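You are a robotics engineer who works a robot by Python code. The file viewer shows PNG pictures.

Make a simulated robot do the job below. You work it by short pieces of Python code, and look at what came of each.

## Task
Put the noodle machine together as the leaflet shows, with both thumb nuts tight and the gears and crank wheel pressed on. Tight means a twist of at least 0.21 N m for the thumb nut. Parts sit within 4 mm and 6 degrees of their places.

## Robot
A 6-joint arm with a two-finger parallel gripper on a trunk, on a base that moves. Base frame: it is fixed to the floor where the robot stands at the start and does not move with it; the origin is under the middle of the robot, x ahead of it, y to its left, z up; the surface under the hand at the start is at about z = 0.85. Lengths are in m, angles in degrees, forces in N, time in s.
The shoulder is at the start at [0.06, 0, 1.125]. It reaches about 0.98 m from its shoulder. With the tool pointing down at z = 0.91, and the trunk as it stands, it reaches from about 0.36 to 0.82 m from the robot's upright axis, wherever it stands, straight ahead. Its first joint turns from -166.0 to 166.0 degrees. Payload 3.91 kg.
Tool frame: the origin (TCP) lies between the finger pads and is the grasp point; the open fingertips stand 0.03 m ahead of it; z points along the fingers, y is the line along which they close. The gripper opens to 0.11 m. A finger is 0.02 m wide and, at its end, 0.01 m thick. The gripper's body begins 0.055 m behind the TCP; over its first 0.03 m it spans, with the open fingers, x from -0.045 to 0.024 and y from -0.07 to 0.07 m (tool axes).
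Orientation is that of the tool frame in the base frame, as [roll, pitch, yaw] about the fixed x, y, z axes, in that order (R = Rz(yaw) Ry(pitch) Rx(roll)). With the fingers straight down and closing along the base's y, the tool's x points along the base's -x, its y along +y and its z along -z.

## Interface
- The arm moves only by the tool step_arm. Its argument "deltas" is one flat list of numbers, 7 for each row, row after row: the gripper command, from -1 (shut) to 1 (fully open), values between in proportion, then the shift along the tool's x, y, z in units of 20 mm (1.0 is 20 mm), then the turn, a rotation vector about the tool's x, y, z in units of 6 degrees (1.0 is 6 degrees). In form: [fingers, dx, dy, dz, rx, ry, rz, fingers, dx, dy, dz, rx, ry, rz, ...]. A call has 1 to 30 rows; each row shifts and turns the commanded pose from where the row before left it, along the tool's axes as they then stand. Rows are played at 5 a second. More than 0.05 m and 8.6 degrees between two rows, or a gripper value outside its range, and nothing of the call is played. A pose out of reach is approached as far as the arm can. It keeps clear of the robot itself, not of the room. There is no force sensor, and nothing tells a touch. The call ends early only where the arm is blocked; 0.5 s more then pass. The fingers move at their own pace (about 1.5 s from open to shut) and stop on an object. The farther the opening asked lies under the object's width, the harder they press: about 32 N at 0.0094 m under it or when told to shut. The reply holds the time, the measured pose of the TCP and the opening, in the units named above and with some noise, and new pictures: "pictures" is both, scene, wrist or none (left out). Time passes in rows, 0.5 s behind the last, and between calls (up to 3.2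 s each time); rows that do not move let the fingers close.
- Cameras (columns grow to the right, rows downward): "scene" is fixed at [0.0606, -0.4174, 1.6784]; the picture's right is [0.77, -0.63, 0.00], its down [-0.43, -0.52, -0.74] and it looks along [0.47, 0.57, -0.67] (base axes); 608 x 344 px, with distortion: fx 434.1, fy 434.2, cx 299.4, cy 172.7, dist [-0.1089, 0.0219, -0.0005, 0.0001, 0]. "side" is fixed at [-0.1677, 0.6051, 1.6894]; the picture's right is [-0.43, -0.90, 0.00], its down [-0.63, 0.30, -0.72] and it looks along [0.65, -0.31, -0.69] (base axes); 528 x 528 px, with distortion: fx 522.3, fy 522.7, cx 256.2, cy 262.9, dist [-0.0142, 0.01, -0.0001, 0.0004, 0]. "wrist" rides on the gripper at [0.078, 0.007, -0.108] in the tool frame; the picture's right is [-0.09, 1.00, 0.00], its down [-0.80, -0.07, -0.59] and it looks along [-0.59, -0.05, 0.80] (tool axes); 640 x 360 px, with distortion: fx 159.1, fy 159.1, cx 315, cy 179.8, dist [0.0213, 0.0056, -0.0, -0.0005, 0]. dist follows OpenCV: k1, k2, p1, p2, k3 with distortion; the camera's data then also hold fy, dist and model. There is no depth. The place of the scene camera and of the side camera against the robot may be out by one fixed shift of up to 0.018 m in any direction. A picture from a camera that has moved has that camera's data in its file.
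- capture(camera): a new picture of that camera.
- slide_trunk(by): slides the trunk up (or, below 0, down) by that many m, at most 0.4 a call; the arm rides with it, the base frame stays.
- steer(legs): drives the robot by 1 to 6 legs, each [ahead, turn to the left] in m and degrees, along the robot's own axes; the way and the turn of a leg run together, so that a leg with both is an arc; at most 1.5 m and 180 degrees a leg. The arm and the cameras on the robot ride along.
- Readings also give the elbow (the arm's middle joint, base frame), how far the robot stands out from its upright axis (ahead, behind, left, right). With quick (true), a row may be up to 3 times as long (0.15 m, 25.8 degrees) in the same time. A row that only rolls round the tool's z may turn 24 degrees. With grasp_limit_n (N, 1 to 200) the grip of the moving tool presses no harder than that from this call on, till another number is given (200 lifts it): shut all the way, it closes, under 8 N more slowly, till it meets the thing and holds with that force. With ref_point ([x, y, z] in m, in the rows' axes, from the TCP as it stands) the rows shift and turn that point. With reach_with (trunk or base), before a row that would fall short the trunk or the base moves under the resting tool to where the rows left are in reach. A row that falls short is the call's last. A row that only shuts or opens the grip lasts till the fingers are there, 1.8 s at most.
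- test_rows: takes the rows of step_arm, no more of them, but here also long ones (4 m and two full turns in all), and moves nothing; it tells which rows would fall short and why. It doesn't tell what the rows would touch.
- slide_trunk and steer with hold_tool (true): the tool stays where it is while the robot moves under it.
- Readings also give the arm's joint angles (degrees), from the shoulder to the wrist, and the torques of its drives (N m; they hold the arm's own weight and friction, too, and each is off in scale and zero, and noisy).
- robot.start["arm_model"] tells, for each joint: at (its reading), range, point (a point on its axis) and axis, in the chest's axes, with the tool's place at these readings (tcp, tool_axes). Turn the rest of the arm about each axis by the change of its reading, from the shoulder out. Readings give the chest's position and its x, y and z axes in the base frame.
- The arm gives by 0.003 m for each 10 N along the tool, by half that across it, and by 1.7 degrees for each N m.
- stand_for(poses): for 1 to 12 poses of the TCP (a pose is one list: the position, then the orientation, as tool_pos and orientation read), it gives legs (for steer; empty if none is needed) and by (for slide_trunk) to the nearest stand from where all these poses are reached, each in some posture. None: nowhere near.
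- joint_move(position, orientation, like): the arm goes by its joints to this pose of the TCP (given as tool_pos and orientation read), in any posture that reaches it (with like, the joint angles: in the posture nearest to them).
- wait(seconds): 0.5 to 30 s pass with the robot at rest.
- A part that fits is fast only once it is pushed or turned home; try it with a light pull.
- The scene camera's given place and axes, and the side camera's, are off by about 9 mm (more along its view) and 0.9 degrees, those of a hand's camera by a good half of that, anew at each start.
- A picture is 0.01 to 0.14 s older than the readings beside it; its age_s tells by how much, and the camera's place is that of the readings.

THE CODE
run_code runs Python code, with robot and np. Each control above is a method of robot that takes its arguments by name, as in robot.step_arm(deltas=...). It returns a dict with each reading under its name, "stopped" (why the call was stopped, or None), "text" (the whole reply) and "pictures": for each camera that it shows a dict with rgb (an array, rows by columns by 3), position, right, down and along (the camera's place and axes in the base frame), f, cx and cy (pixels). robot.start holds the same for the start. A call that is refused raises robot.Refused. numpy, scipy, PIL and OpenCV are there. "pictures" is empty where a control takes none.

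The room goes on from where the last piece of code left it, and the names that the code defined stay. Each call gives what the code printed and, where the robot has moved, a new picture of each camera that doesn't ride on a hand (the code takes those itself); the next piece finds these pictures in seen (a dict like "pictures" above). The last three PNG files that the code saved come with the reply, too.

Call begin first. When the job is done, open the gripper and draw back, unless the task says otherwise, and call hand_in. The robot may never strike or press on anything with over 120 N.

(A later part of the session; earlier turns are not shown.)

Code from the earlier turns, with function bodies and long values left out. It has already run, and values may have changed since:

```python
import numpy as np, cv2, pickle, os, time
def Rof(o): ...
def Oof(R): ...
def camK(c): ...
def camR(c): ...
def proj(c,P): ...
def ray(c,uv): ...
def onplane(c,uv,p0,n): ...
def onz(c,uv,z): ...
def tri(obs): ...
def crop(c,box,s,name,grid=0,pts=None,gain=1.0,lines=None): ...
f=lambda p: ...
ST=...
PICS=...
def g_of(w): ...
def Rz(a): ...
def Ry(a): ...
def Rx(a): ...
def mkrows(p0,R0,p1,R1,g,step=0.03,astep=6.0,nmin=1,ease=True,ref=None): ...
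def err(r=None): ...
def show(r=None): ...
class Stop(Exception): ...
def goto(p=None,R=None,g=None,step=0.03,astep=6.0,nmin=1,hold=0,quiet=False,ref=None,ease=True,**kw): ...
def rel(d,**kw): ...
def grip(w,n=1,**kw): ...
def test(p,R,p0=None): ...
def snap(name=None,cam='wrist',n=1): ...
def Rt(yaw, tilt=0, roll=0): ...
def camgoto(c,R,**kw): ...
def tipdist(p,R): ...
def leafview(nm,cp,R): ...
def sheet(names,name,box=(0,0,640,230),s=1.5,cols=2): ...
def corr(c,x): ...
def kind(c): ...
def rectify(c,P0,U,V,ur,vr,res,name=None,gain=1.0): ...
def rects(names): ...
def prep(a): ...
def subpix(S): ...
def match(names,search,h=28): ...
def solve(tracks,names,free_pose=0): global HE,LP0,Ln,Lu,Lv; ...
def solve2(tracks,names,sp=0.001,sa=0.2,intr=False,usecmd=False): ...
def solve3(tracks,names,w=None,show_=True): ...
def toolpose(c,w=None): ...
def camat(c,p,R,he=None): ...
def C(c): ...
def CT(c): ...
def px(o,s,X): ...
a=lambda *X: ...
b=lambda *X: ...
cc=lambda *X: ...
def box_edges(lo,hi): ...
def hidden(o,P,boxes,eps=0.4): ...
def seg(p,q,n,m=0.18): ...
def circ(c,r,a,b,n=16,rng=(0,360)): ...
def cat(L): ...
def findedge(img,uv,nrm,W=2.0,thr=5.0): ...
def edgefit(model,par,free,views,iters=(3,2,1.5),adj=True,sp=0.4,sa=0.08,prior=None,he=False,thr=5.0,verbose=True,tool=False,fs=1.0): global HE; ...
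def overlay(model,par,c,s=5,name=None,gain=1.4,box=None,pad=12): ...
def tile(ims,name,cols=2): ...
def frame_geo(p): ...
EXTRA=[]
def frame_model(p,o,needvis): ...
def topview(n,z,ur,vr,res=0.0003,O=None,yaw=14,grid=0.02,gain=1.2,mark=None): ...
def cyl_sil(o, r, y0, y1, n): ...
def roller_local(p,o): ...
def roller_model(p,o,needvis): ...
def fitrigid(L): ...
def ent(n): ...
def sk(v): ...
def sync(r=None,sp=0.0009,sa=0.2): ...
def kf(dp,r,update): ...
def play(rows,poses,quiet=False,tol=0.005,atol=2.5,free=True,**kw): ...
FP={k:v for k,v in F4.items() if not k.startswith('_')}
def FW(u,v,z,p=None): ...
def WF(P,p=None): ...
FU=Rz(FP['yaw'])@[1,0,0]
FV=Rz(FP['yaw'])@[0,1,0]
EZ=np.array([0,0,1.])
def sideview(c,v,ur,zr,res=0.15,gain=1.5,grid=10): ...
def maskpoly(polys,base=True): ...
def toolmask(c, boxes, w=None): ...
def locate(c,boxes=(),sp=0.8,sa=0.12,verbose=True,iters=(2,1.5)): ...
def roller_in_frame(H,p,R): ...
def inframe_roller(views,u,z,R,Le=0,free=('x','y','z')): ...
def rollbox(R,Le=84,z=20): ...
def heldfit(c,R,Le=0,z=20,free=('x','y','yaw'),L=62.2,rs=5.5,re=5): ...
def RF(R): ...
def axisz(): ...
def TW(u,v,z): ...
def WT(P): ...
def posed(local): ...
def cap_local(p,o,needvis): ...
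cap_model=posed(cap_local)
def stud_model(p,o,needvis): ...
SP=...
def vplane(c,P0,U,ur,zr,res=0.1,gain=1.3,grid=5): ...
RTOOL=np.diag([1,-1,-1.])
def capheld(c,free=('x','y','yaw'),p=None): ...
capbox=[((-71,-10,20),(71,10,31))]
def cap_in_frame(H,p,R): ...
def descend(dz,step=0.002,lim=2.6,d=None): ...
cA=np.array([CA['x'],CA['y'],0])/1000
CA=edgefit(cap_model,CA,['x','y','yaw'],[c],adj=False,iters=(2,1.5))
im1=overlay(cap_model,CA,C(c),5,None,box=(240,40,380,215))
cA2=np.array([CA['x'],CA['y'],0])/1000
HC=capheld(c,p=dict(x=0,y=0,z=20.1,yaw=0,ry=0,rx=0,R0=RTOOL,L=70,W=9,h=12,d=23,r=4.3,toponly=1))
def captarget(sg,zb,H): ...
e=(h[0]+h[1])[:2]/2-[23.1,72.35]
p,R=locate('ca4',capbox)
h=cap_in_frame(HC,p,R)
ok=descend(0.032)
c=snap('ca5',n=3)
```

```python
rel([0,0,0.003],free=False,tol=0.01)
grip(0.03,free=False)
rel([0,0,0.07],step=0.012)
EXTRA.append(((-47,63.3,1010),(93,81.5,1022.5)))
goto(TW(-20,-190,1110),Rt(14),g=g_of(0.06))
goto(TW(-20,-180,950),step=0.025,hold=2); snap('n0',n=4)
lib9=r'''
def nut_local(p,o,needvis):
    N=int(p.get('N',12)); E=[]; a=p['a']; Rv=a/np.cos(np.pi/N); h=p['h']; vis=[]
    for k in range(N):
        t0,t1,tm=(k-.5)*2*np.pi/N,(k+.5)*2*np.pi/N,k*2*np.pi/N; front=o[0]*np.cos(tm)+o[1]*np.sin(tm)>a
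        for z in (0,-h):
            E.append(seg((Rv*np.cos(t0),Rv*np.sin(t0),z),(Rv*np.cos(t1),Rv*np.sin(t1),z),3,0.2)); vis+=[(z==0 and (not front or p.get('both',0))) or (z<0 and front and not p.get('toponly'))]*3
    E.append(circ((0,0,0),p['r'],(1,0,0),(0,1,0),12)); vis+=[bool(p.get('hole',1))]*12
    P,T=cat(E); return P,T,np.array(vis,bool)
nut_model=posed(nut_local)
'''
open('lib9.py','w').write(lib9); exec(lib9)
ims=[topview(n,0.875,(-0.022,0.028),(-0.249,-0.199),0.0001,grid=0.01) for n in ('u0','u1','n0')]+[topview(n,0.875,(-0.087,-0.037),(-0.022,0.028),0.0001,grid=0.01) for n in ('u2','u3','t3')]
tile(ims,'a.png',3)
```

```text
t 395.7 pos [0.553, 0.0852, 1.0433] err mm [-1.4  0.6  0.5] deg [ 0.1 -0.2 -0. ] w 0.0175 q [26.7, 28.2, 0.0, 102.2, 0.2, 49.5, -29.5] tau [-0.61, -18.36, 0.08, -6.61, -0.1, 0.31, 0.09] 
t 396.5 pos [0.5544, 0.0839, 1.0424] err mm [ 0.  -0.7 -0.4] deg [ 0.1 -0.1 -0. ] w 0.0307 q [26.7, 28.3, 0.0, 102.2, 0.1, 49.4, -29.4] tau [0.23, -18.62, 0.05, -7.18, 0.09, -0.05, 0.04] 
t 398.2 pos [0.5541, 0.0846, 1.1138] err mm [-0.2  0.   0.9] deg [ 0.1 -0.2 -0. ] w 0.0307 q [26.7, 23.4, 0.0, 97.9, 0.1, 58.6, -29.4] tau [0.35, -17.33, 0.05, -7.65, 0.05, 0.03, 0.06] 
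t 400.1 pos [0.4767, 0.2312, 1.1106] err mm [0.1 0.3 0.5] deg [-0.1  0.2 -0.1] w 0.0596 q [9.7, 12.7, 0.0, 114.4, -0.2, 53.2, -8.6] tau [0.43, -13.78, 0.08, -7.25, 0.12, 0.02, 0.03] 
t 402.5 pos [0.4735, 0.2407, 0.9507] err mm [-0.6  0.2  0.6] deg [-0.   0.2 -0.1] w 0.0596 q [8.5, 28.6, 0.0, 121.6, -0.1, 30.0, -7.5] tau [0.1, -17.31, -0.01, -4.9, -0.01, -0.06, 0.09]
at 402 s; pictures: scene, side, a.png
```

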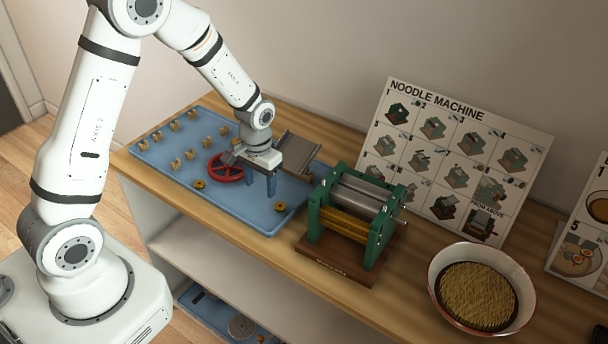

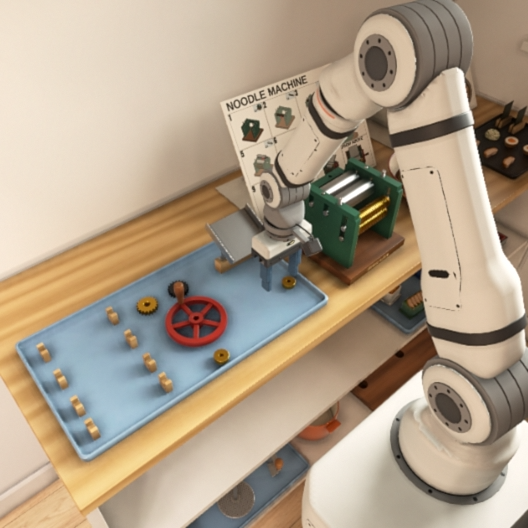

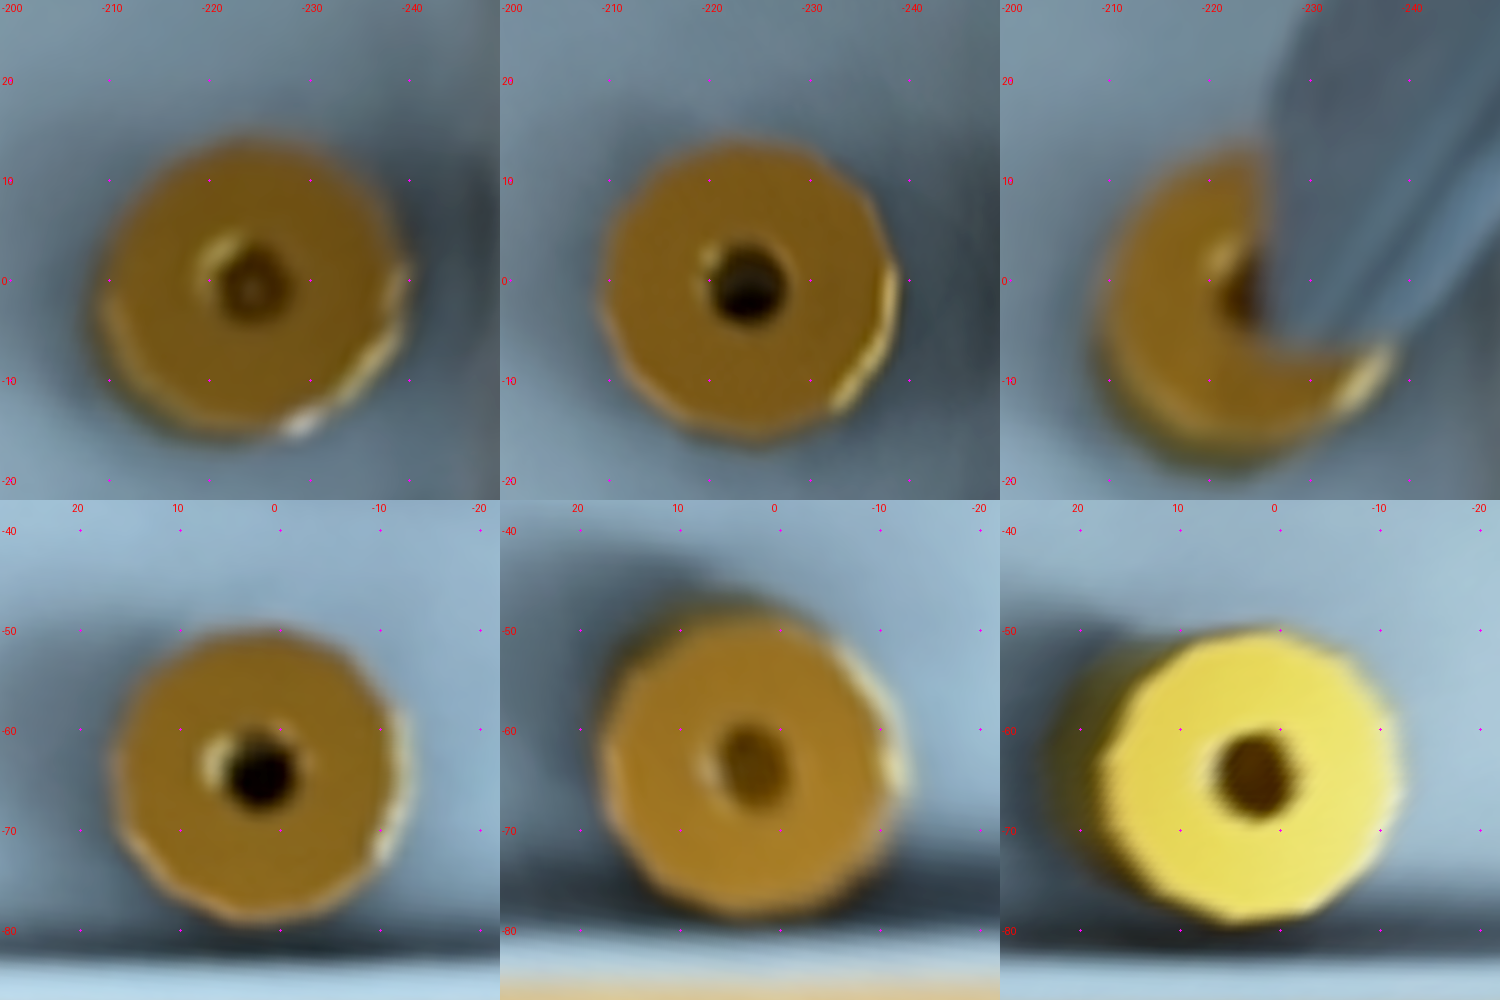

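```python
NU={}
for nm,(u,v),vs in [('a',(-0.7,-223.8),['u0','u1','u2','t0','t1','ca1','ca2','g0']),('b',(-64.3,2.3),['u2','u3','t0','t3','u0','u5','u6'])]:
    P=TW(u,v,874)*1000; best=[]
    for n in vs:
        if 'mask' not in PICS[n]: PICS[n]['mask']=toolmask(PICS[n],[])
    for y0 in (0,10,20):
        q=edgefit(nut_model,dict(x=P[0],y=P[1],z=874,yaw=y0,a=14.5,h=14,r=4,toponly=1),['x','y','z','yaw','a','r'],vs,iters=(2,1.5,1.5)); best.append(q)
    NU[nm]=best[1]; print(WT(np.array([q['x'],q['y'],q['z']])/1000))
tile([overlay(nut_model,{**NU[k],'toponly':0},NU[k]['_cams'][i],11) for k,i in [('a',1),('a',2),('a',0),('b',0),('b',3),('b',5)]],'a.png',3)
```

```text
x=503.43(0.24) y=202.29(0.25) z=875.47(0.45) yaw=5.06(1.85) a=14.24(0.10) r=3.65(0.08)
n [30, 33, 33, 14, 33, 15, 26, 33] med px [0.18, 0.19, 0.19, 0.37, 0.31, 0.16, 0.14, 0.23]
x=503.44(0.24) y=202.30(0.25) z=875.47(0.45) yaw=6.19(1.85) a=14.24(0.10) r=3.65(0.08)
n [30, 33, 33, 14, 33, 15, 27, 33] med px [0.16, 0.16, 0.19, 0.33, 0.31, 0.2, 0.15, 0.26]
x=503.44(0.24) y=202.30(0.25) z=875.38(0.45) yaw=24.19(1.92) a=14.30(0.10) r=3.66(0.08)
n [31, 33, 29, 15, 30, 13, 25, 30] med px [0.2, 0.16, 0.18, 0.51, 0.31, 0.15, 0.17, 0.19]
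[  -0.8122 -224.1615  875.3803]
x=386.85(0.21) y=406.79(0.21) z=874.39(0.38) yaw=-8.05(1.47) a=14.49(0.08) r=3.87(0.07)
n [36, 28, 33, 30, 26, 28, 28] med px [0.17, 0.37, 0.15, 0.14, 0.13, 0.17, 0.21]
x=386.86(0.21) y=406.80(0.21) z=874.37(0.38) yaw=19.68(1.47) a=14.54(0.08) r=3.89(0.07)
n [36, 29, 30, 30, 26, 27, 28] med px [0.17, 0.22, 0.17, 0.17, 0.18, 0.23, 0.23]
x=386.85(0.21) y=406.79(0.21) z=874.39(0.38) yaw=21.25(1.46) a=14.49(0.08) r=3.86(0.07)
n [36, 29, 33, 30, 26, 27, 28] med px [0.18, 0.28, 0.16, 0.16, 0.15, 0.17, 0.2]
[-64.4744   2.4574 874.3869]
at 402 s; pictures: none, as the robot has not moved
```

```python
tile([crop(PICS['f0'],(395,65,545,165),6,None,grid=10),crop(PICS['g1'],(405,0,600,125),4.6,None,grid=10),crop(PICS['f3'],(85,80,235,180),6,None,grid=10),crop(PICS['t1'],(120,110,280,215),5.6,None,grid=10)],'a.png')
```

```text
at 402 s; pictures: a.png
```

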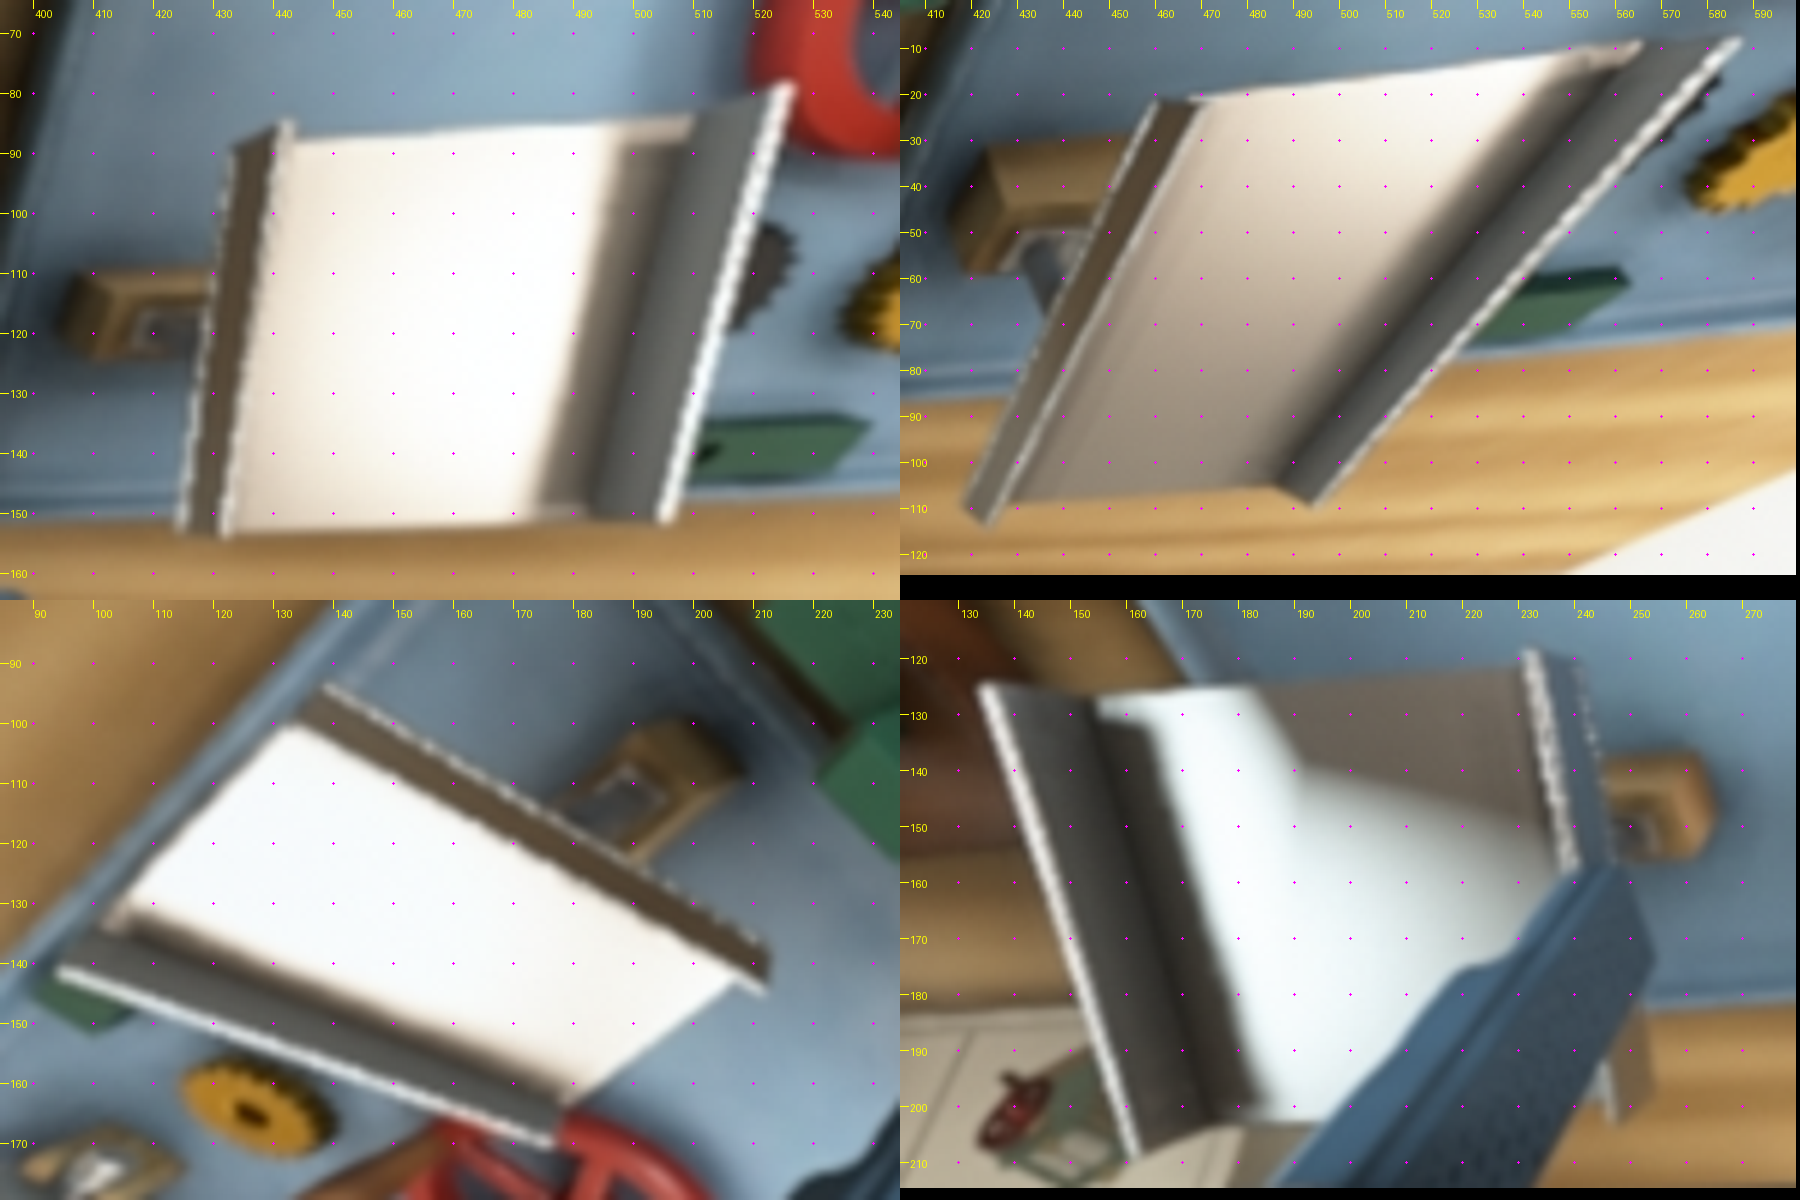

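```python
a=lambda *X:(C('f0'),px((395,65),6,X)); b=lambda *X:(C('g1'),px((405,0),4.6,(X[0]-900,X[1]))); cc=lambda *X:(C('f3'),px((85,80),6,(X[0],X[1]-600))); d=lambda *X:(C('t1'),px((120,110),5.6,(X[0]-900,X[1]-600)))
T={'R front top':[a(286,122),b(1204,99),cc(766,993),d(986,686)],'L front top':[a(788,83),b(1738,38),cc(555,1143),d(1529,652)],
'R rear top':[a(226,537),b(987,526),cc(324,685),d(1134,1162)],'L rear top':[a(665,523),b(1311,505),cc(56,971)],
'R front low':[a(234,146),b(1156,102),cc(770,950)],'L front low in':[a(692,117),b(1640,43),cc(570,1104)],'R rear low':[a(181,530),b(964,510)]}
for k,v in T.items():
    P,e=tri(v); print(k,WT(P).round(1),e)
```

```text
R front top [  67.1 -236.9  942.2] [array([ 0.1, -0.5]), array([-0.1,  1.6]), array([ 0.3, -0.4]), array([ 0. , -0.5])]
L front top [  67.5 -129.8  942.7] [array([-0.7,  0.4]), array([-2.5,  1.2]), array([-0.2,  0.6]), array([ 0. , -0.8])]
R rear top [ 159.4 -239.4  980.5] [array([-3.1,  0.2]), array([-2.9,  0.4]), array([-3.9,  4.7]), array([ 0.8, -1.6])]
L rear top [ 159.2 -126.9  980.5] [array([-0.4, -0. ]), array([0.6, 0.2]), array([ 0.2, -0.2])]
R front low [  75.  -235.6  925.2] [array([0.2, 0.2]), array([-0.1,  0. ]), array([0.3, 0. ])]
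L front low in [  74.7 -128.3  925.3] [array([-0.4, -0.2]), array([-0.7, -0.1]), array([-0.6,  0.3])]
R rear low [ 161.9 -239.4  970.5] [array([ 0.4, -0. ]), array([-0.4, -0. ])]
at 402 s; pictures: none, as the robot has not moved
```

```python
Pn=TW(-0.8,-224.0,0)
goto(Pn+[0,0,0.95],Rt(5.5),g=g_of(0.040),step=0.015)
goto(Pn+[0,0,0.915],step=0.008,hold=2)
c=snap('n1',n=3); c['mask']=toolmask(c,[])
q=edgefit(nut_model,dict(x=Pn[0]*1e3,y=Pn[1]*1e3,z=874.8,yaw=5.5,a=14.5,h=15.5,r=3.9,toponly=1),['x','y'],[c],adj=False,iters=(2,1.5)); print(WT(np.array([q['x'],q['y'],q['z']])/1000))
im1=overlay(nut_model,q,C(c),10,box=(275,120,345,200))
goto(Pn+[0,0,0.891],step=0.005,hold=1)
grip(0,free=False); grip(0,2,free=False)
rel([0,0,0.012],step=0.003,free=False,tol=0.008)
rel([0,0,0.04],step=0.01,hold=2)
c=snap('n2',n=5)
def nutheld(c,free=('x','y'),z=16.2):
    c=dict(c); c['mask']=maskpoly([],'body')
    return edgefit(nut_model,dict(x=0,y=0,z=z,yaw=0,R0=RTOOL,a=14.5,h=15.5,r=3.9,toponly=1),list(free),[c],iters=(2,1.5),tool=True)
HN=nutheld(c)
tile([im1,overlay(nut_model,{**HN,'toponly':0},CT(c),10,box=(275,120,345,200))],'a.png')
```

```text
t 403.9 pos [0.5027, 0.203, 0.9496] err mm [-0.6  0.5 -0.4] deg [-0.   0.3  0.1] w 0.0403 q [13.6, 31.1, 0.0, 116.8, -0.1, 32.3, -4.3] tau [0.53, -18.18, 0.01, -4.97, -0.03, -0.14, 0.03] 
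t 405.5 pos [0.5041, 0.2043, 0.9145] err mm [ 0.7  1.7 -0.5] deg [-0.1  0.3  0.1] w 0.0403 q [13.6, 35.4, 0.0, 116.8, -0.1, 28.0, -4.2] tau [0.23, -19.11, 0.17, -4.53, 0.06, -0.07, 0.03] 
x=503.63(0.16) y=202.70(0.14)
n [33] med px [0.1]
[  -0.5355 -223.8161  874.8   ]
t 407.0 pos [0.5038, 0.2037, 0.8908] err mm [ 0.4  1.2 -0.2] deg [-0.1  0.2  0.1] w 0.0403 q [13.6, 38.3, 0.0, 116.8, -0.2, 25.0, -4.2] tau [-0.23, -19.03, 0.05, -3.96, -0.01, -0.13, 0.11] 
t 407.8 pos [0.5039, 0.2038, 0.8905] err mm [ 0.5  1.3 -0.5] deg [-0.1  0.2  0.1] w 0.0281 q [13.6, 38.3, 0.0, 116.8, -0.2, 25.0, -4.2] tau [0.14, -19.13, -0.06, -4.28, 0.15, -0.01, 0.04] 
t 408.3 pos [0.5039, 0.2038, 0.8905] err mm [ 0.5  1.3 -0.5] deg [-0.1  0.2  0.1] w 0.0281 q [13.6, 38.3, 0.0, 116.8, -0.1, 25.0, -4.2] tau [0.2, -19.14, 0.02, -4.32, 0.05, -0.02, 0.07] 
t 409.7 pos [0.5046, 0.2013, 0.9034] err mm [ 1.2 -1.2  0.4] deg [-0.1  0.2  0.1] w 0.0281 q [13.6, 36.7, 0.0, 116.9, -0.2, 26.5, -4.2] tau [0.35, -19.15, 0.08, -4.82, 0.03, 0.03, 0.04] 
t 411.2 pos [0.5045, 0.2029, 0.9434] err mm [1.  0.3 0.4] deg [-0.1  0.2  0.1] w 0.0281 q [13.6, 31.9, 0.0, 116.8, -0.1, 31.5, -4.2] tau [0.05, -18.27, -0.03, -5.53, 0.02, -0.01, 0.11] 
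x=-0.38(0.16) y=-0.43(0.13)
n [33] med px [0.2]
at 411 s; pictures: scene, side, a.png
```

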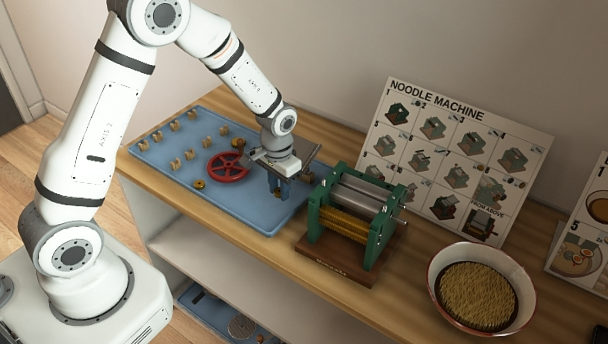

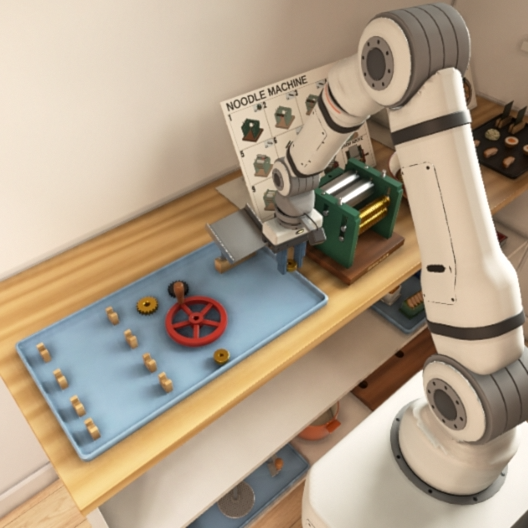

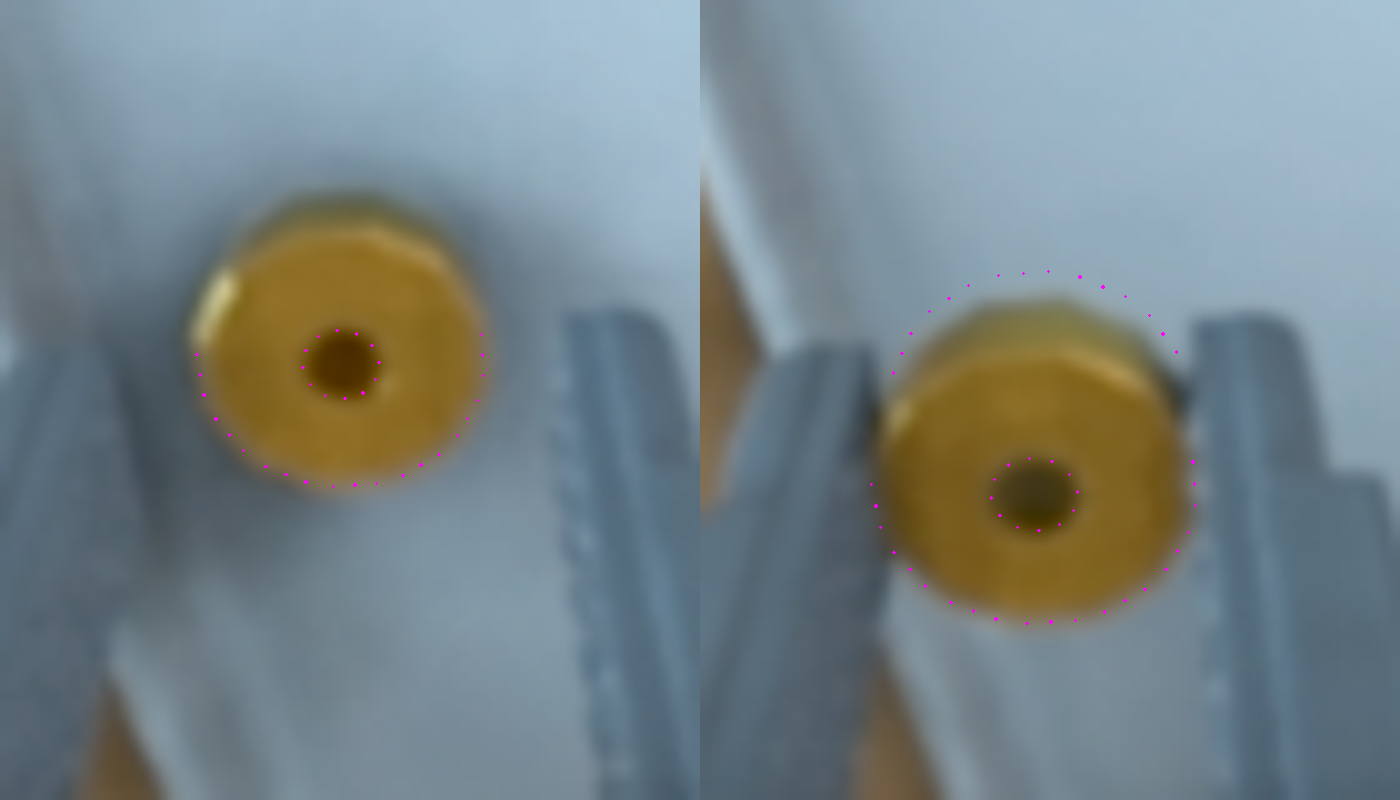

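```python
_fg=frame_geo
def frame_geo(p):
    (P,T),B=_fg(p); E=[(P,T)]
    if p.get('caps'):
        zc=p['zcap']
        for sg,k in ((1,'L'),(-1,'R')):
            du,dv=p['cu'+k],p['cv'+k]
            for s in (1,-1):
                E.append(seg((-47+du,sg*72.35+dv+9*s,zc),(93+du,sg*72.35+dv+9*s,zc),14,0.05))
                E.append(seg((23.1+du+70*s,sg*72.35+dv-9,zc),(23.1+du+70*s,sg*72.35+dv+9,zc),3,0.25))
    return cat(E),B
FP.update(caps=1,zcap=1022.6,cuL=0,cvL=0,cuR=0,cvR=0)
EXTRA[-2:]=[((-47,-81.3,1010),(93,-63.4,1022.5)),((-47,63.4,1010),(93,81.3,1022.5))]
rel([0,0,0.17],step=0.03)
goto(FW(0,0,1110),Rt(80),astep=8,step=0.025)
def nuttarget(sg,z,R,H): return FW(-0.05,sg*72.35,z)-R@np.array([H['x'],H['y'],0])/1000
R=Rt(141)
goto(nuttarget(-1,1100,R,HN),R,astep=8,step=0.02)
goto(nuttarget(-1,1074,R,HN),step=0.006,hold=2)
nutbox=[((-15,-15,15),(15,15,28))]
c=snap('n3',n=4); p,R_=locate('n3',nutbox); print('nut',WF(p+R_@np.array([HN['x'],HN['y'],31.6])/1000))
tile([overlay(frame_model,FP,C(c),5,box=(220,20,400,215)),overlay(stud_model,SP,C(c),12,box=(275,110,350,190))],'a.png')
```

```text
t 413.0 pos [0.5029, 0.2026, 1.1123] err mm [-0.6  0.  -0.7] deg [-0.1  0.1  0.1] w 0.0281 q [13.6, 15.5, 0.0, 109.7, -0.1, 54.9, -4.3] tau [-0.1, -15.31, -0.08, -7.17, 0.07, -0.06, 0.07] 
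t 415.6 pos [0.5546, 0.0087, 1.1089] err mm [ 0.7  0.2 -0.7] deg [-0.3 -0.1  0.1] w 0.0281 q [34.4, 26.1, 0.0, 94.0, -0.2, 59.7, -99.5] tau [-0.36, -19.4, 0.13, -7.58, -0.08, -0.17, 0.08] 
t 417.6 pos [0.5749, -0.0611, 1.1005] err mm [-0.7 -0.   0.8] deg [-0.1  0.2 -0.1] w 0.0281 q [40.0, 32.9, 0.0, 84.2, -0.2, 63.0, -165.9] tau [0.05, -21.47, -0.1, -7.96, 0.04, -0.14, 0.09] 
t 419.3 pos [0.5764, -0.0602, 1.0729] err mm [ 0.7  0.8 -0.7] deg [-0.1  0.1 -0.3] w 0.0281 q [40.0, 34.5, 0.0, 85.8, -0.2, 59.8, -165.6] tau [0.09, -21.94, 0.09, -7.96, 0.05, -0.11, 0.05] 
n 101 tool in frame [  -0.23  -72.86 1073.79] cmd [  -0.15  -72.86 1073.96] rot vs cmd (frame axes) [-0.12  0.14 -0.26]
nut [  -0.1694  -72.3757 1042.1901]
at 419 s; pictures: scene, side, a.png
```

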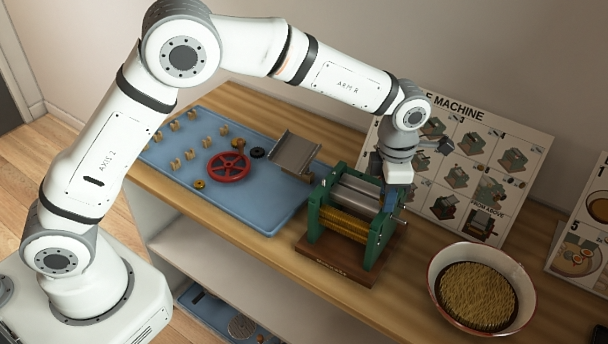

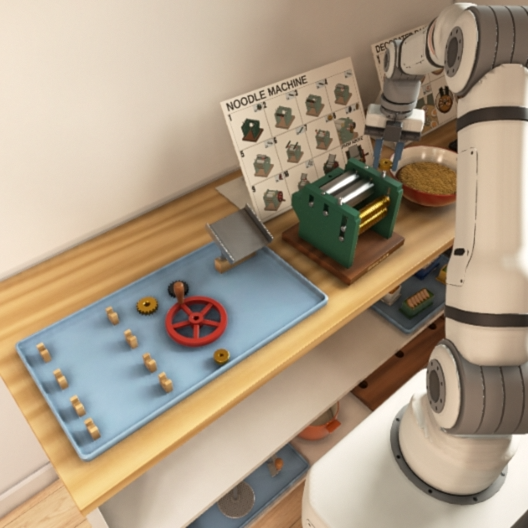

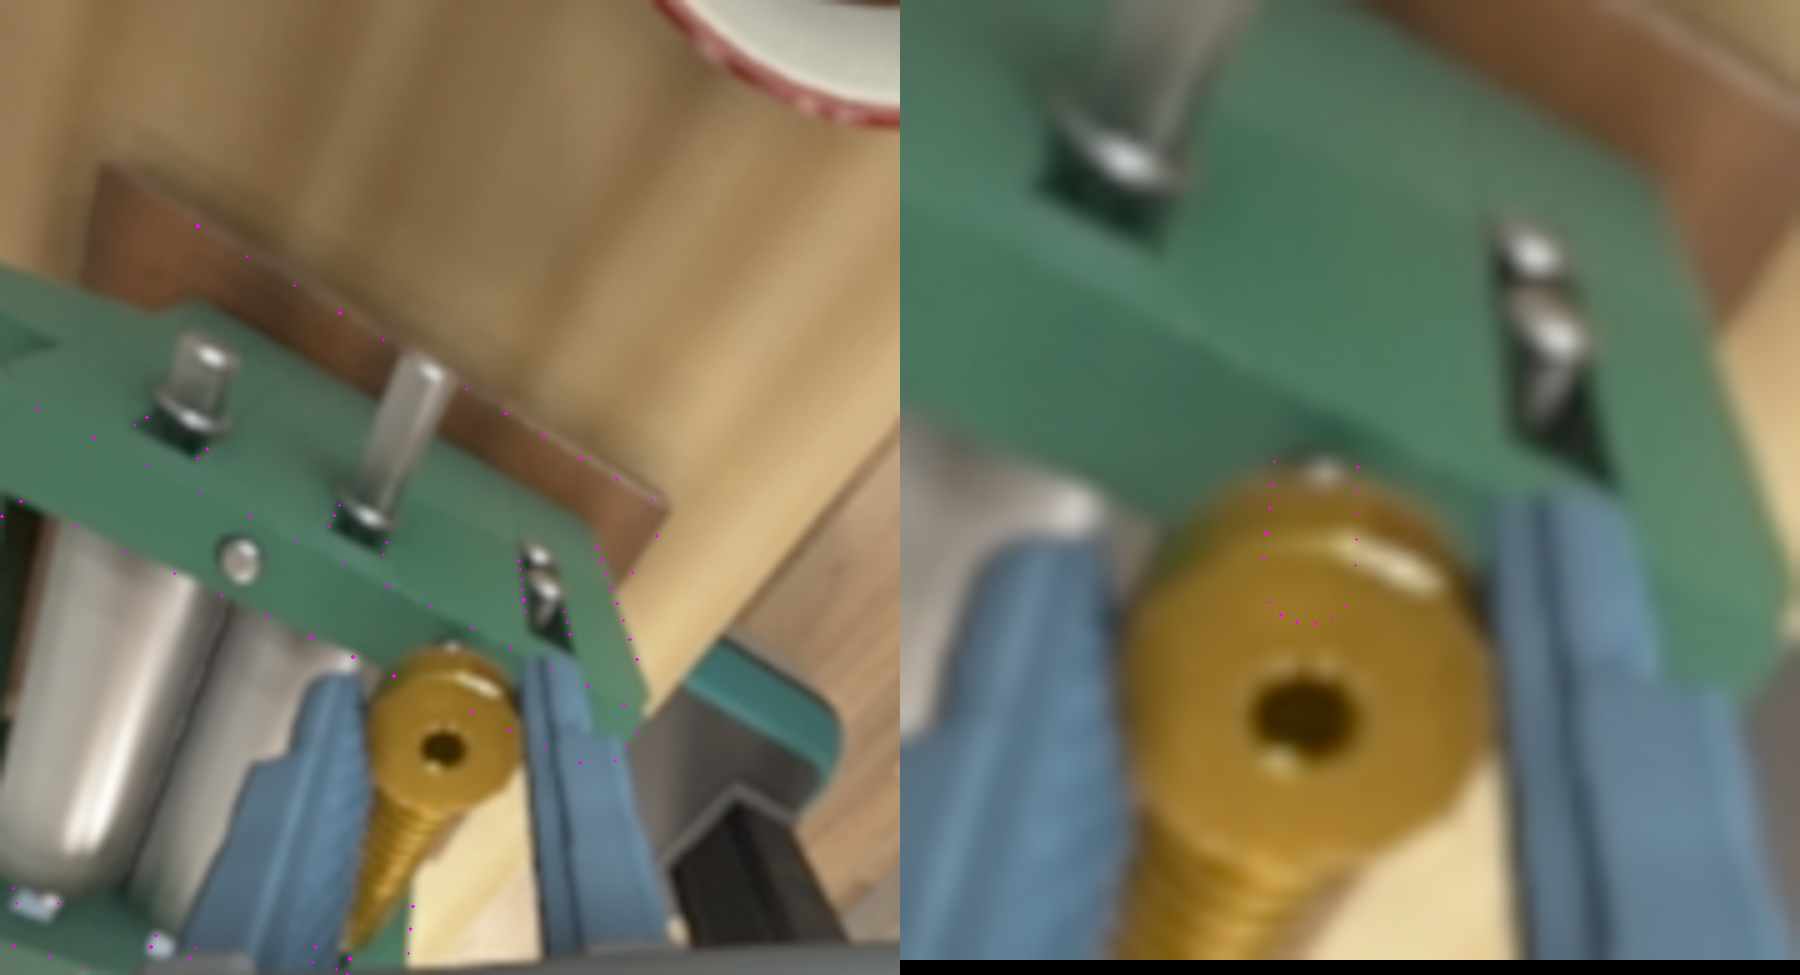

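```python
ok=descend(0.022,step=0.001,lim=2.4); print(ok)
c=snap('n4',n=3); crop(c,(260,100,365,200),9,'a.png');
```

```text
cmd [  -0.2  -72.9 1073. ] read [   0.6  -72.3 1072.2] lag -0.7 rot [-0.1  0.1 -0.3] tau [0.28, -21.66, -0.12, -7.56, 0.08, -0.16, 0.02] w 0.0281
cmd [  -0.2  -72.9 1072. ] read [   0.6  -72.3 1071.7] lag -0.2 rot [-0.1  0.1 -0.3] tau [0.01, -21.44, 0.08, -8.04, 0.02, -0.16, 0.06] w 0.0281
cmd [  -0.2  -72.9 1071. ] read [  -0.8  -72.5 1071. ] lag 0.1 rot [-0.2  0.  -0.3] tau [-0.1, -21.31, 0.02, -8.14, 0.03, -0.03, 0.07] w 0.0281
cmd [  -0.2  -72.9 1070. ] read [   0.1  -71.7 1070.9] lag 1.0 rot [-0.1  0.1 -0.3] tau [0.09, -21.26, 0.04, -8.1, 0.06, -0.15, 0.1] w 0.0281
cmd [  -0.2  -72.9 1069. ] read [   0.1  -72.6 1067.6] lag -1.3 rot [-0.1  0.1 -0.3] tau [0.14, -21.61, 0.07, -7.68, 0.04, -0.16, 0.05] w 0.0281
cmd [  -0.2  -72.9 1068. ] read [   0.   -72.6 1067.6] lag -0.3 rot [-0.1  0.1 -0.3] tau [-0.07, -22.17, -0.07, -7.66, 0.07, -0.1, 0.07] w 0.0281
cmd [  -0.2  -72.9 1067. ] read [  -0.2  -72.6 1066.8] lag -0.1 rot [-0.1  0.1 -0.3] tau [0.05, -21.8, 0.09, -7.84, 0.05, -0.13, 0.06] w 0.0281
cmd [  -0.2  -72.9 1066. ] read [   0.1  -72.2 1066.5] lag 0.6 rot [-0.1  0.1 -0.3] tau [0.37, -21.31, -0.03, -8.13, 0.04, -0.15, 0.03] w 0.0281
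cmd [  -0.2  -72.9 1065. ] read [  -0.2  -72.6 1066.2] lag 1.3 rot [-0.2  0.  -0.3] tau [1.33, -21.2, 0.14, -7.36, -0.12, -0.14, 0.04] w 0.0281
cmd [  -0.2  -72.9 1064. ] read [   0.7  -73.3 1064.4] lag 0.5 rot [-0.1  0.1 -0.3] tau [0.08, -21.55, -0.16, -7.45, 0.01, -0.17, 0.03] w 0.0281
cmd [  -0.2  -72.9 1063. ] read [   0.5  -72.7 1063.9] lag 1.0 rot [-0.2  0.  -0.3] tau [-0.13, -22.07, -0.17, -7.33, 0.02, -0.02, 0.12] w 0.0281
cmd [  -0.2  -72.9 1062. ] read [   0.8  -72.3 1061.3] lag -0.6 rot [-0.1  0.1 -0.3] tau [0.3, -21.51, -0.01, -7.61, -0.03, 0.09, 0.08] w 0.0281
cmd [  -0.2  -72.9 1061. ] read [   0.7  -72.6 1061.1] lag 0.2 rot [-0.1 -0.  -0.3] tau [1.4, -21.18, -0.07, -7.21, -0.18, -0.05, 0.05] w 0.0281
cmd [  -0.2  -72.9 1060. ] read [   0.7  -72.2 1060.4] lag 0.5 rot [-0.1 -0.  -0.3] tau [0.91, -22.3, 0.2, -8.14, 0.03, -0.13, 0.04] w 0.0281
cmd [  -0.2  -72.9 1059. ] read [   0.7  -72.2 1060.4] lag 1.5 rot [-0.1 -0.  -0.3] tau [1.98, -20.99, 0.09, -7.27, -0.36, -0.18, 0.01] w 0.0281
cmd [  -0.2  -72.9 1058. ] read [   0.5  -72.3 1060.4] lag 2.5 rot [-0.1  0.   0.2] tau [1.85, -19.95, -0.02, -6.68, -0.28, -0.12, 0.1] w 0.0281
False
at 427 s; pictures: scene, side, a.png
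```

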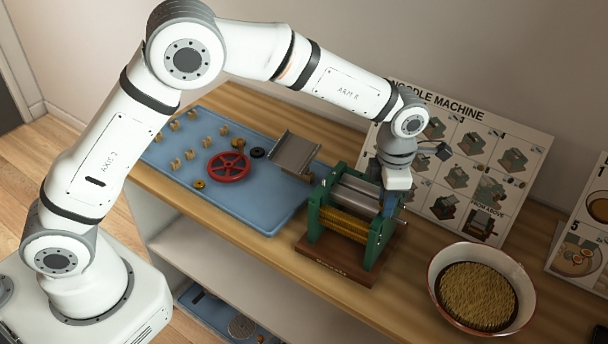

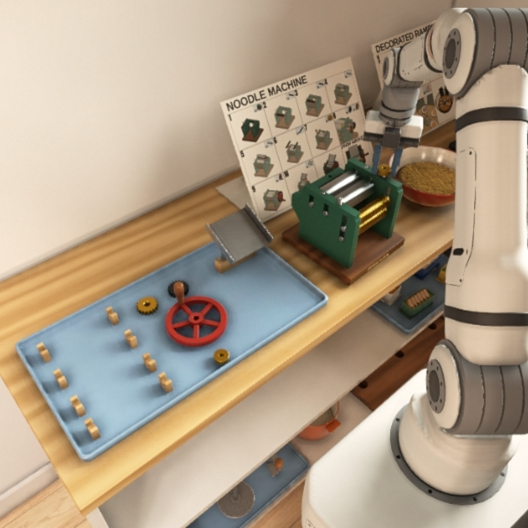

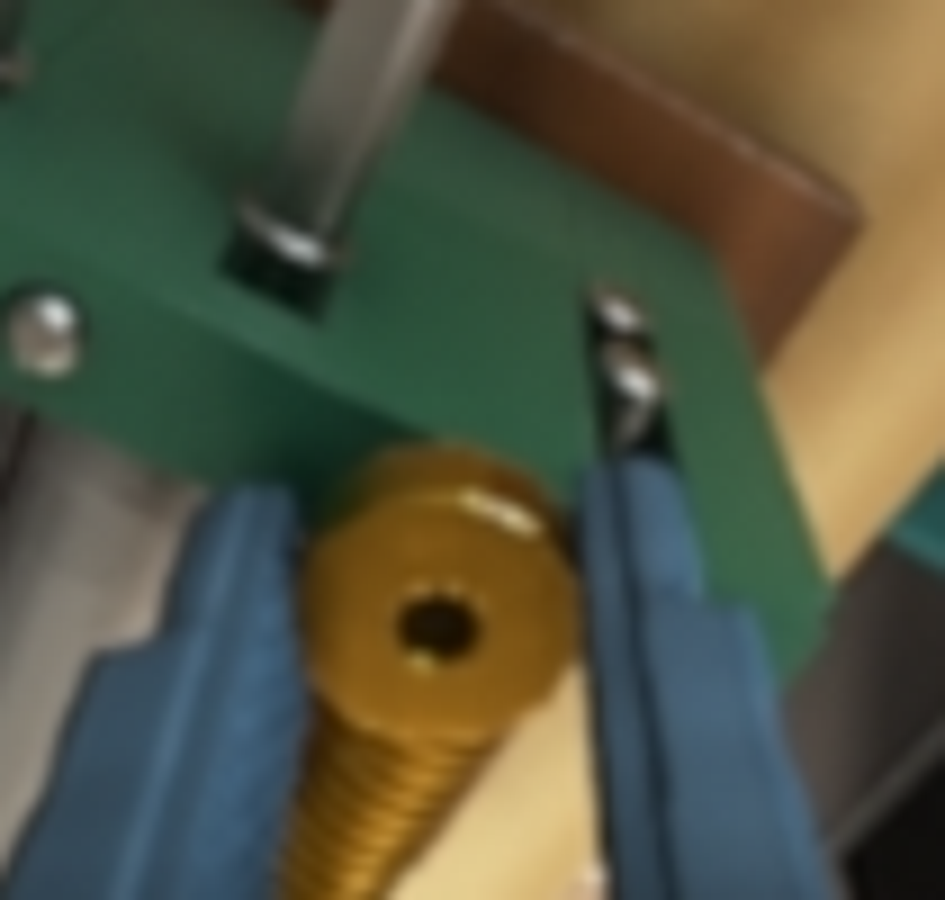

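```python
def turn(deg,dz=0,ref=(0,0,0),astep=6,quiet=False,**kw):
    ref=np.array(ref,float); Rn=Rz(-deg)@ST['R']; pn=ST['p']+ST['R']@ref-Rn@ref+EZ*dz
    r=goto(pn,Rn,ref=ref,astep=astep,free=False,quiet=True,tol=0.009,atol=6,**kw); e,a=err(r)
    if not quiet: print('q7 %.1f'%r['joint angles'][6],'cmdz %.1f'%(ST['p'][2]*1e3),'z %.1f'%(r['tool_pos'][2]*1e3),'exy',e[:2].round(1),'yawlag %.1f'%a[2],'tau',r['joint torques'],'w',r['width'])
    return r
NREF=(-0.0004,0,0)
rel(FU*0.0003+FV*0.0003,free=False)
for i in range(11):
    r=turn(30,ref=NREF,grasp_limit_n=16)
    if abs(r['joint torques'][6]-0.055)>0.2: break
c=snap('n5',n=3); crop(c,(260,100,365,200),9,'a.png');
```

```text
t 427.3 pos [0.5762, -0.0603, 1.0601] err mm [0.3 0.4 2.5] deg [ 0.  -0.   0.1] w 0.0281 q [40.0, 35.4, 0.0, 86.7, 0.0, 57.9, -166.1] tau [2.16, -20.26, 0.08, -6.61, -0.32, -0.12, 0.05] 
q7 -136.2 cmdz 1057.6 z 1060.0 exy [0.4 0.5] yawlag 0.3 tau [0.34, -19.43, -0.08, -7.14, -0.01, -0.1, 0.1] w 0.0284
q7 -106.2 cmdz 1057.6 z 1059.9 exy [0.4 0.4] yawlag 0.2 tau [0.48, -20.05, -0.07, -6.81, 0.01, -0.12, 0.04] w 0.0284
q7 -76.2 cmdz 1057.6 z 1059.4 exy [0.5 1.4] yawlag 0.2 tau [0.53, -20.07, 0.04, -6.79, -0.01, -0.15, 0.11] w 0.0284
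q7 -46.2 cmdz 1057.6 z 1059.3 exy [0.5 1.5] yawlag 0.2 tau [0.46, -20.01, -0.08, -6.77, 0.0, -0.11, 0.12] w 0.0284
q7 -16.3 cmdz 1057.6 z 1059.2 exy [0.5 1.3] yawlag 0.3 tau [0.26, -19.67, 0.12, -7.09, -0.04, 0.03, 0.13] w 0.0284
q7 13.9 cmdz 1057.6 z 1059.1 exy [0.5 1.4] yawlag -0.1 tau [0.67, -19.65, -0.24, -7.82, -0.09, -0.58, 0.07] w 0.0284
q7 43.8 cmdz 1057.6 z 1058.0 exy [-0.5  0.6] yawlag -0.1 tau [1.86, -19.91, -0.04, -7.53, -0.55, -0.59, 0.09] w 0.0284
q7 73.8 cmdz 1057.6 z 1057.9 exy [-0.6  0.6] yawlag 0.1 tau [1.73, -19.6, 0.05, -6.46, -0.29, -0.09, 0.08] w 0.0284
q7 103.6 cmdz 1057.6 z 1057.8 exy [-0.5  0.7] yawlag 0.2 tau [1.75, -19.83, -0.08, -6.5, -0.29, -0.12, 0.07] w 0.0284
q7 133.7 cmdz 1057.6 z 1057.7 exy [-0.6  0.7] yawlag 0.1 tau [1.74, -21.34, 0.04, -6.99, -0.36, -0.1, 0.13] w 0.0284
q7 163.6 cmdz 1057.6 z 1057.6 exy [-0.6  0.7] yawlag 0.4 tau [1.78, -19.67, 0.02, -6.92, -0.43, -0.1, 0.11] w 0.0284
at 444 s; pictures: scene, side, a.png
```

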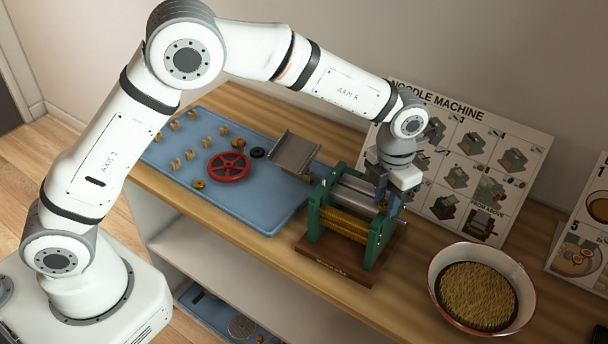

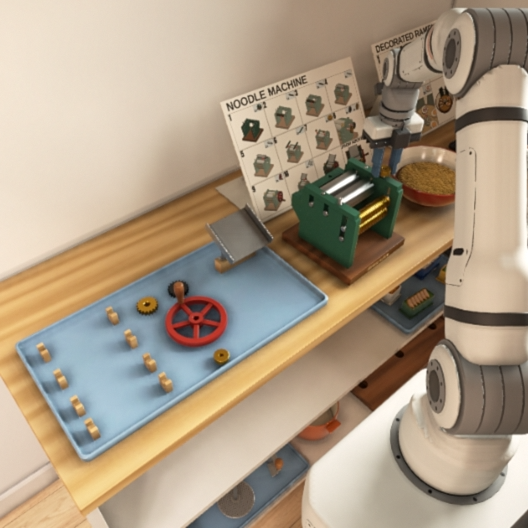

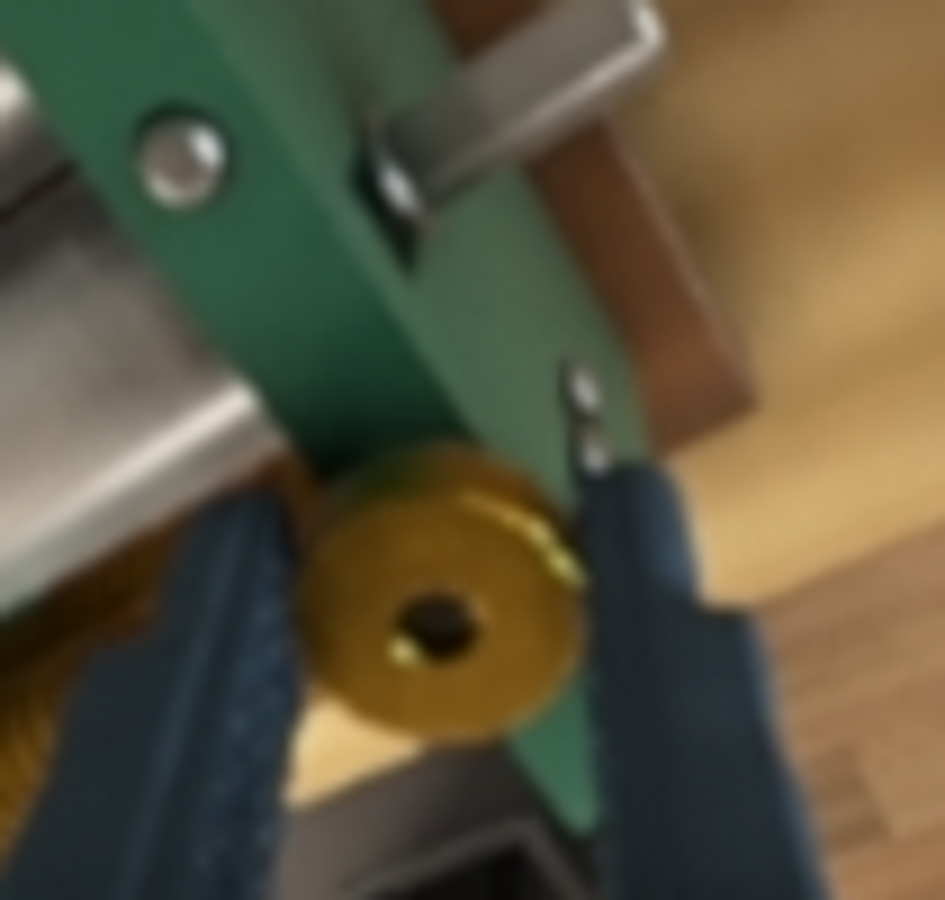

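```python
def rewind(deg,dz=0.0):
    grip(0.040,free=False,quiet=True,tol=0.009,atol=6)
    if dz: rel([0,0,dz],free=False,quiet=True)
    n=int(np.ceil(deg/16)); rows=[[ST['g'],0,0,0,0,0,-deg/n/6]]*n; poses=[(ST['p'],ST['R']@Rz(-deg*(i+1)/n)) for i in range(n)]
    rows=rows+[[ST['g'],0,0,0,0,0,0]]; poses.append(poses[-1])
    play(rows,poses,free=False)
def stroke(total=330,step=30,thr=0.15,lim=16):
    grip(0,free=False,grasp_limit_n=lim,quiet=True); r=grip(0,2,free=False)
    for i in range(int(total/step)):
        r=turn(step,dz=-0.00125*step/360,ref=(0,0,0))
        if r['joint torques'][6]-0.055>thr or err(r)[1][2]>1.2: return True
    return False
rewind(330,dz=0.0013)
goto(FW(0,-72.35,ST['p'][2]*1000),free=False)
c=snap('n6',n=3); p,R_=locate('n6',nutbox); HN2=nutheld(c,('x','y'),z=16.2)
print(stroke())
rewind(330)
c=snap('n7',n=3); p,R_=locate('n7',nutbox); HN2=nutheld(c,('x','y'),z=16.2)
tile([crop(PICS[n],(260,100,365,200),6,None) for n in ('n4','n6','n7')],'a.png',3)
```

```text
t 450.1 pos [0.5747, -0.0602, 1.0583] err mm [-1.3  0.3 -0.6] deg [-0.2 -0.2 -0.1] w 0.0397 q [40.0, 35.3, 0.0, 87.0, 0.0, 57.4, -166.1] tau [0.0, -21.52, 0.18, -7.6, 0.1, -0.11, 0.07] 
t 450.4 pos [0.5748, -0.0602, 1.0583] err mm [-0.9  0.3 -0.3] deg [-0.2 -0.2 -0.2] w 0.0397 q [40.0, 35.3, 0.0, 87.0, 0.0, 57.4, -166.0] tau [0.14, -21.25, 0.06, -7.74, 0.09, -0.02, 0.09] 
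n 83 tool in frame [  -0.62  -72.66 1058.96] cmd [  -0.    -72.35 1058.91] rot vs cmd (frame axes) [-0.28 -0.23 -0.12]
x=-0.45(0.19) y=-0.63(0.13)
n [32] med px [0.23]
t 451.9 pos [0.5761, -0.0602, 1.0576] err mm [ 0.4  0.3 -1. ] deg [-0.2 -0.2 -0.2] w 0.0286 q [40.0, 35.3, 0.0, 87.0, 0.0, 57.4, -166.0] tau [1.79, -21.15, -0.04, -7.29, -0.42, -0.05, 0.06] 
q7 -136.3 cmdz 1058.5 z 1057.5 exy [0.2 0.2] yawlag 0.3 tau [1.46, -20.67, 0.22, -6.73, -0.36, 0.54, 0.11] w 0.0286
q7 -106.0 cmdz 1058.4 z 1057.4 exy [-0.   0.2] yawlag -0.1 tau [1.81, -20.97, -0.1, -7.26, -0.51, 0.04, 0.1] w 0.0286
q7 -76.1 cmdz 1058.2 z 1057.3 exy [-0.1  0.3] yawlag 0.0 tau [0.19, -22.71, 0.1, -8.92, 0.04, -0.3, 0.02] w 0.0286
q7 -46.0 cmdz 1058.1 z 1059.1 exy [ 0.1 -0.4] yawlag 0.0 tau [-0.14, -23.43, -0.03, -8.89, 0.09, -0.34, 0.08] w 0.0286
q7 -15.7 cmdz 1058.0 z 1059.0 exy [ 0.1 -0.2] yawlag -0.2 tau [0.18, -24.78, -0.02, -9.81, 0.07, -0.53, 0.06] w 0.0286
q7 14.2 cmdz 1057.9 z 1058.9 exy [0.3 0. ] yawlag 0.0 tau [0.11, -24.27, 0.06, -10.11, 0.12, -0.41, 0.07] w 0.0286
q7 44.0 cmdz 1057.8 z 1058.8 exy [0.4 0. ] yawlag -0.2 tau [1.67, -24.5, -0.01, -9.91, -0.44, -0.17, 0.1] w 0.0286
q7 74.0 cmdz 1057.7 z 1058.7 exy [0.6 0. ] yawlag -0.1 tau [1.65, -24.17, 0.06, -9.85, -0.34, -0.2, 0.12] w 0.0286
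q7 104.1 cmdz 1057.6 z 1057.4 exy [0.8 0.5] yawlag -0.2 tau [1.64, -24.34, 0.06, -9.87, -0.3, -0.28, 0.08] w 0.0286
q7 133.8 cmdz 1057.5 z 1057.3 exy [0.9 0.3] yawlag 0.0 tau [1.75, -24.71, 0.05, -9.75, -0.33, -0.34, 0.11] w 0.0286
q7 164.0 cmdz 1057.4 z 1057.2 exy [0.9 0.1] yawlag -0.3 tau [1.71, -24.56, 0.1, -9.7, -0.36, -0.3, 0.11] w 0.0286
False
t 474.8 pos [0.5755, -0.0602, 1.0582] err mm [-0.2  0.3  0.8] deg [0.1 0.1 0. ] w 0.0396 q [40.1, 35.4, 0.0, 86.9, 0.1, 57.7, -166.1] tau [0.49, -21.11, 0.16, -7.89, 0.14, -0.04, 0.09] 
n 86 tool in frame [  -0.81  -72.56 1058.31] cmd [  -0.    -72.35 1057.76] rot vs cmd (frame axes) [-0.   -0.05  0.01]
x=0.11(0.18) y=-0.62(0.14)
n [32] med px [0.25]
at 475 s; pictures: scene, side, a.png
```

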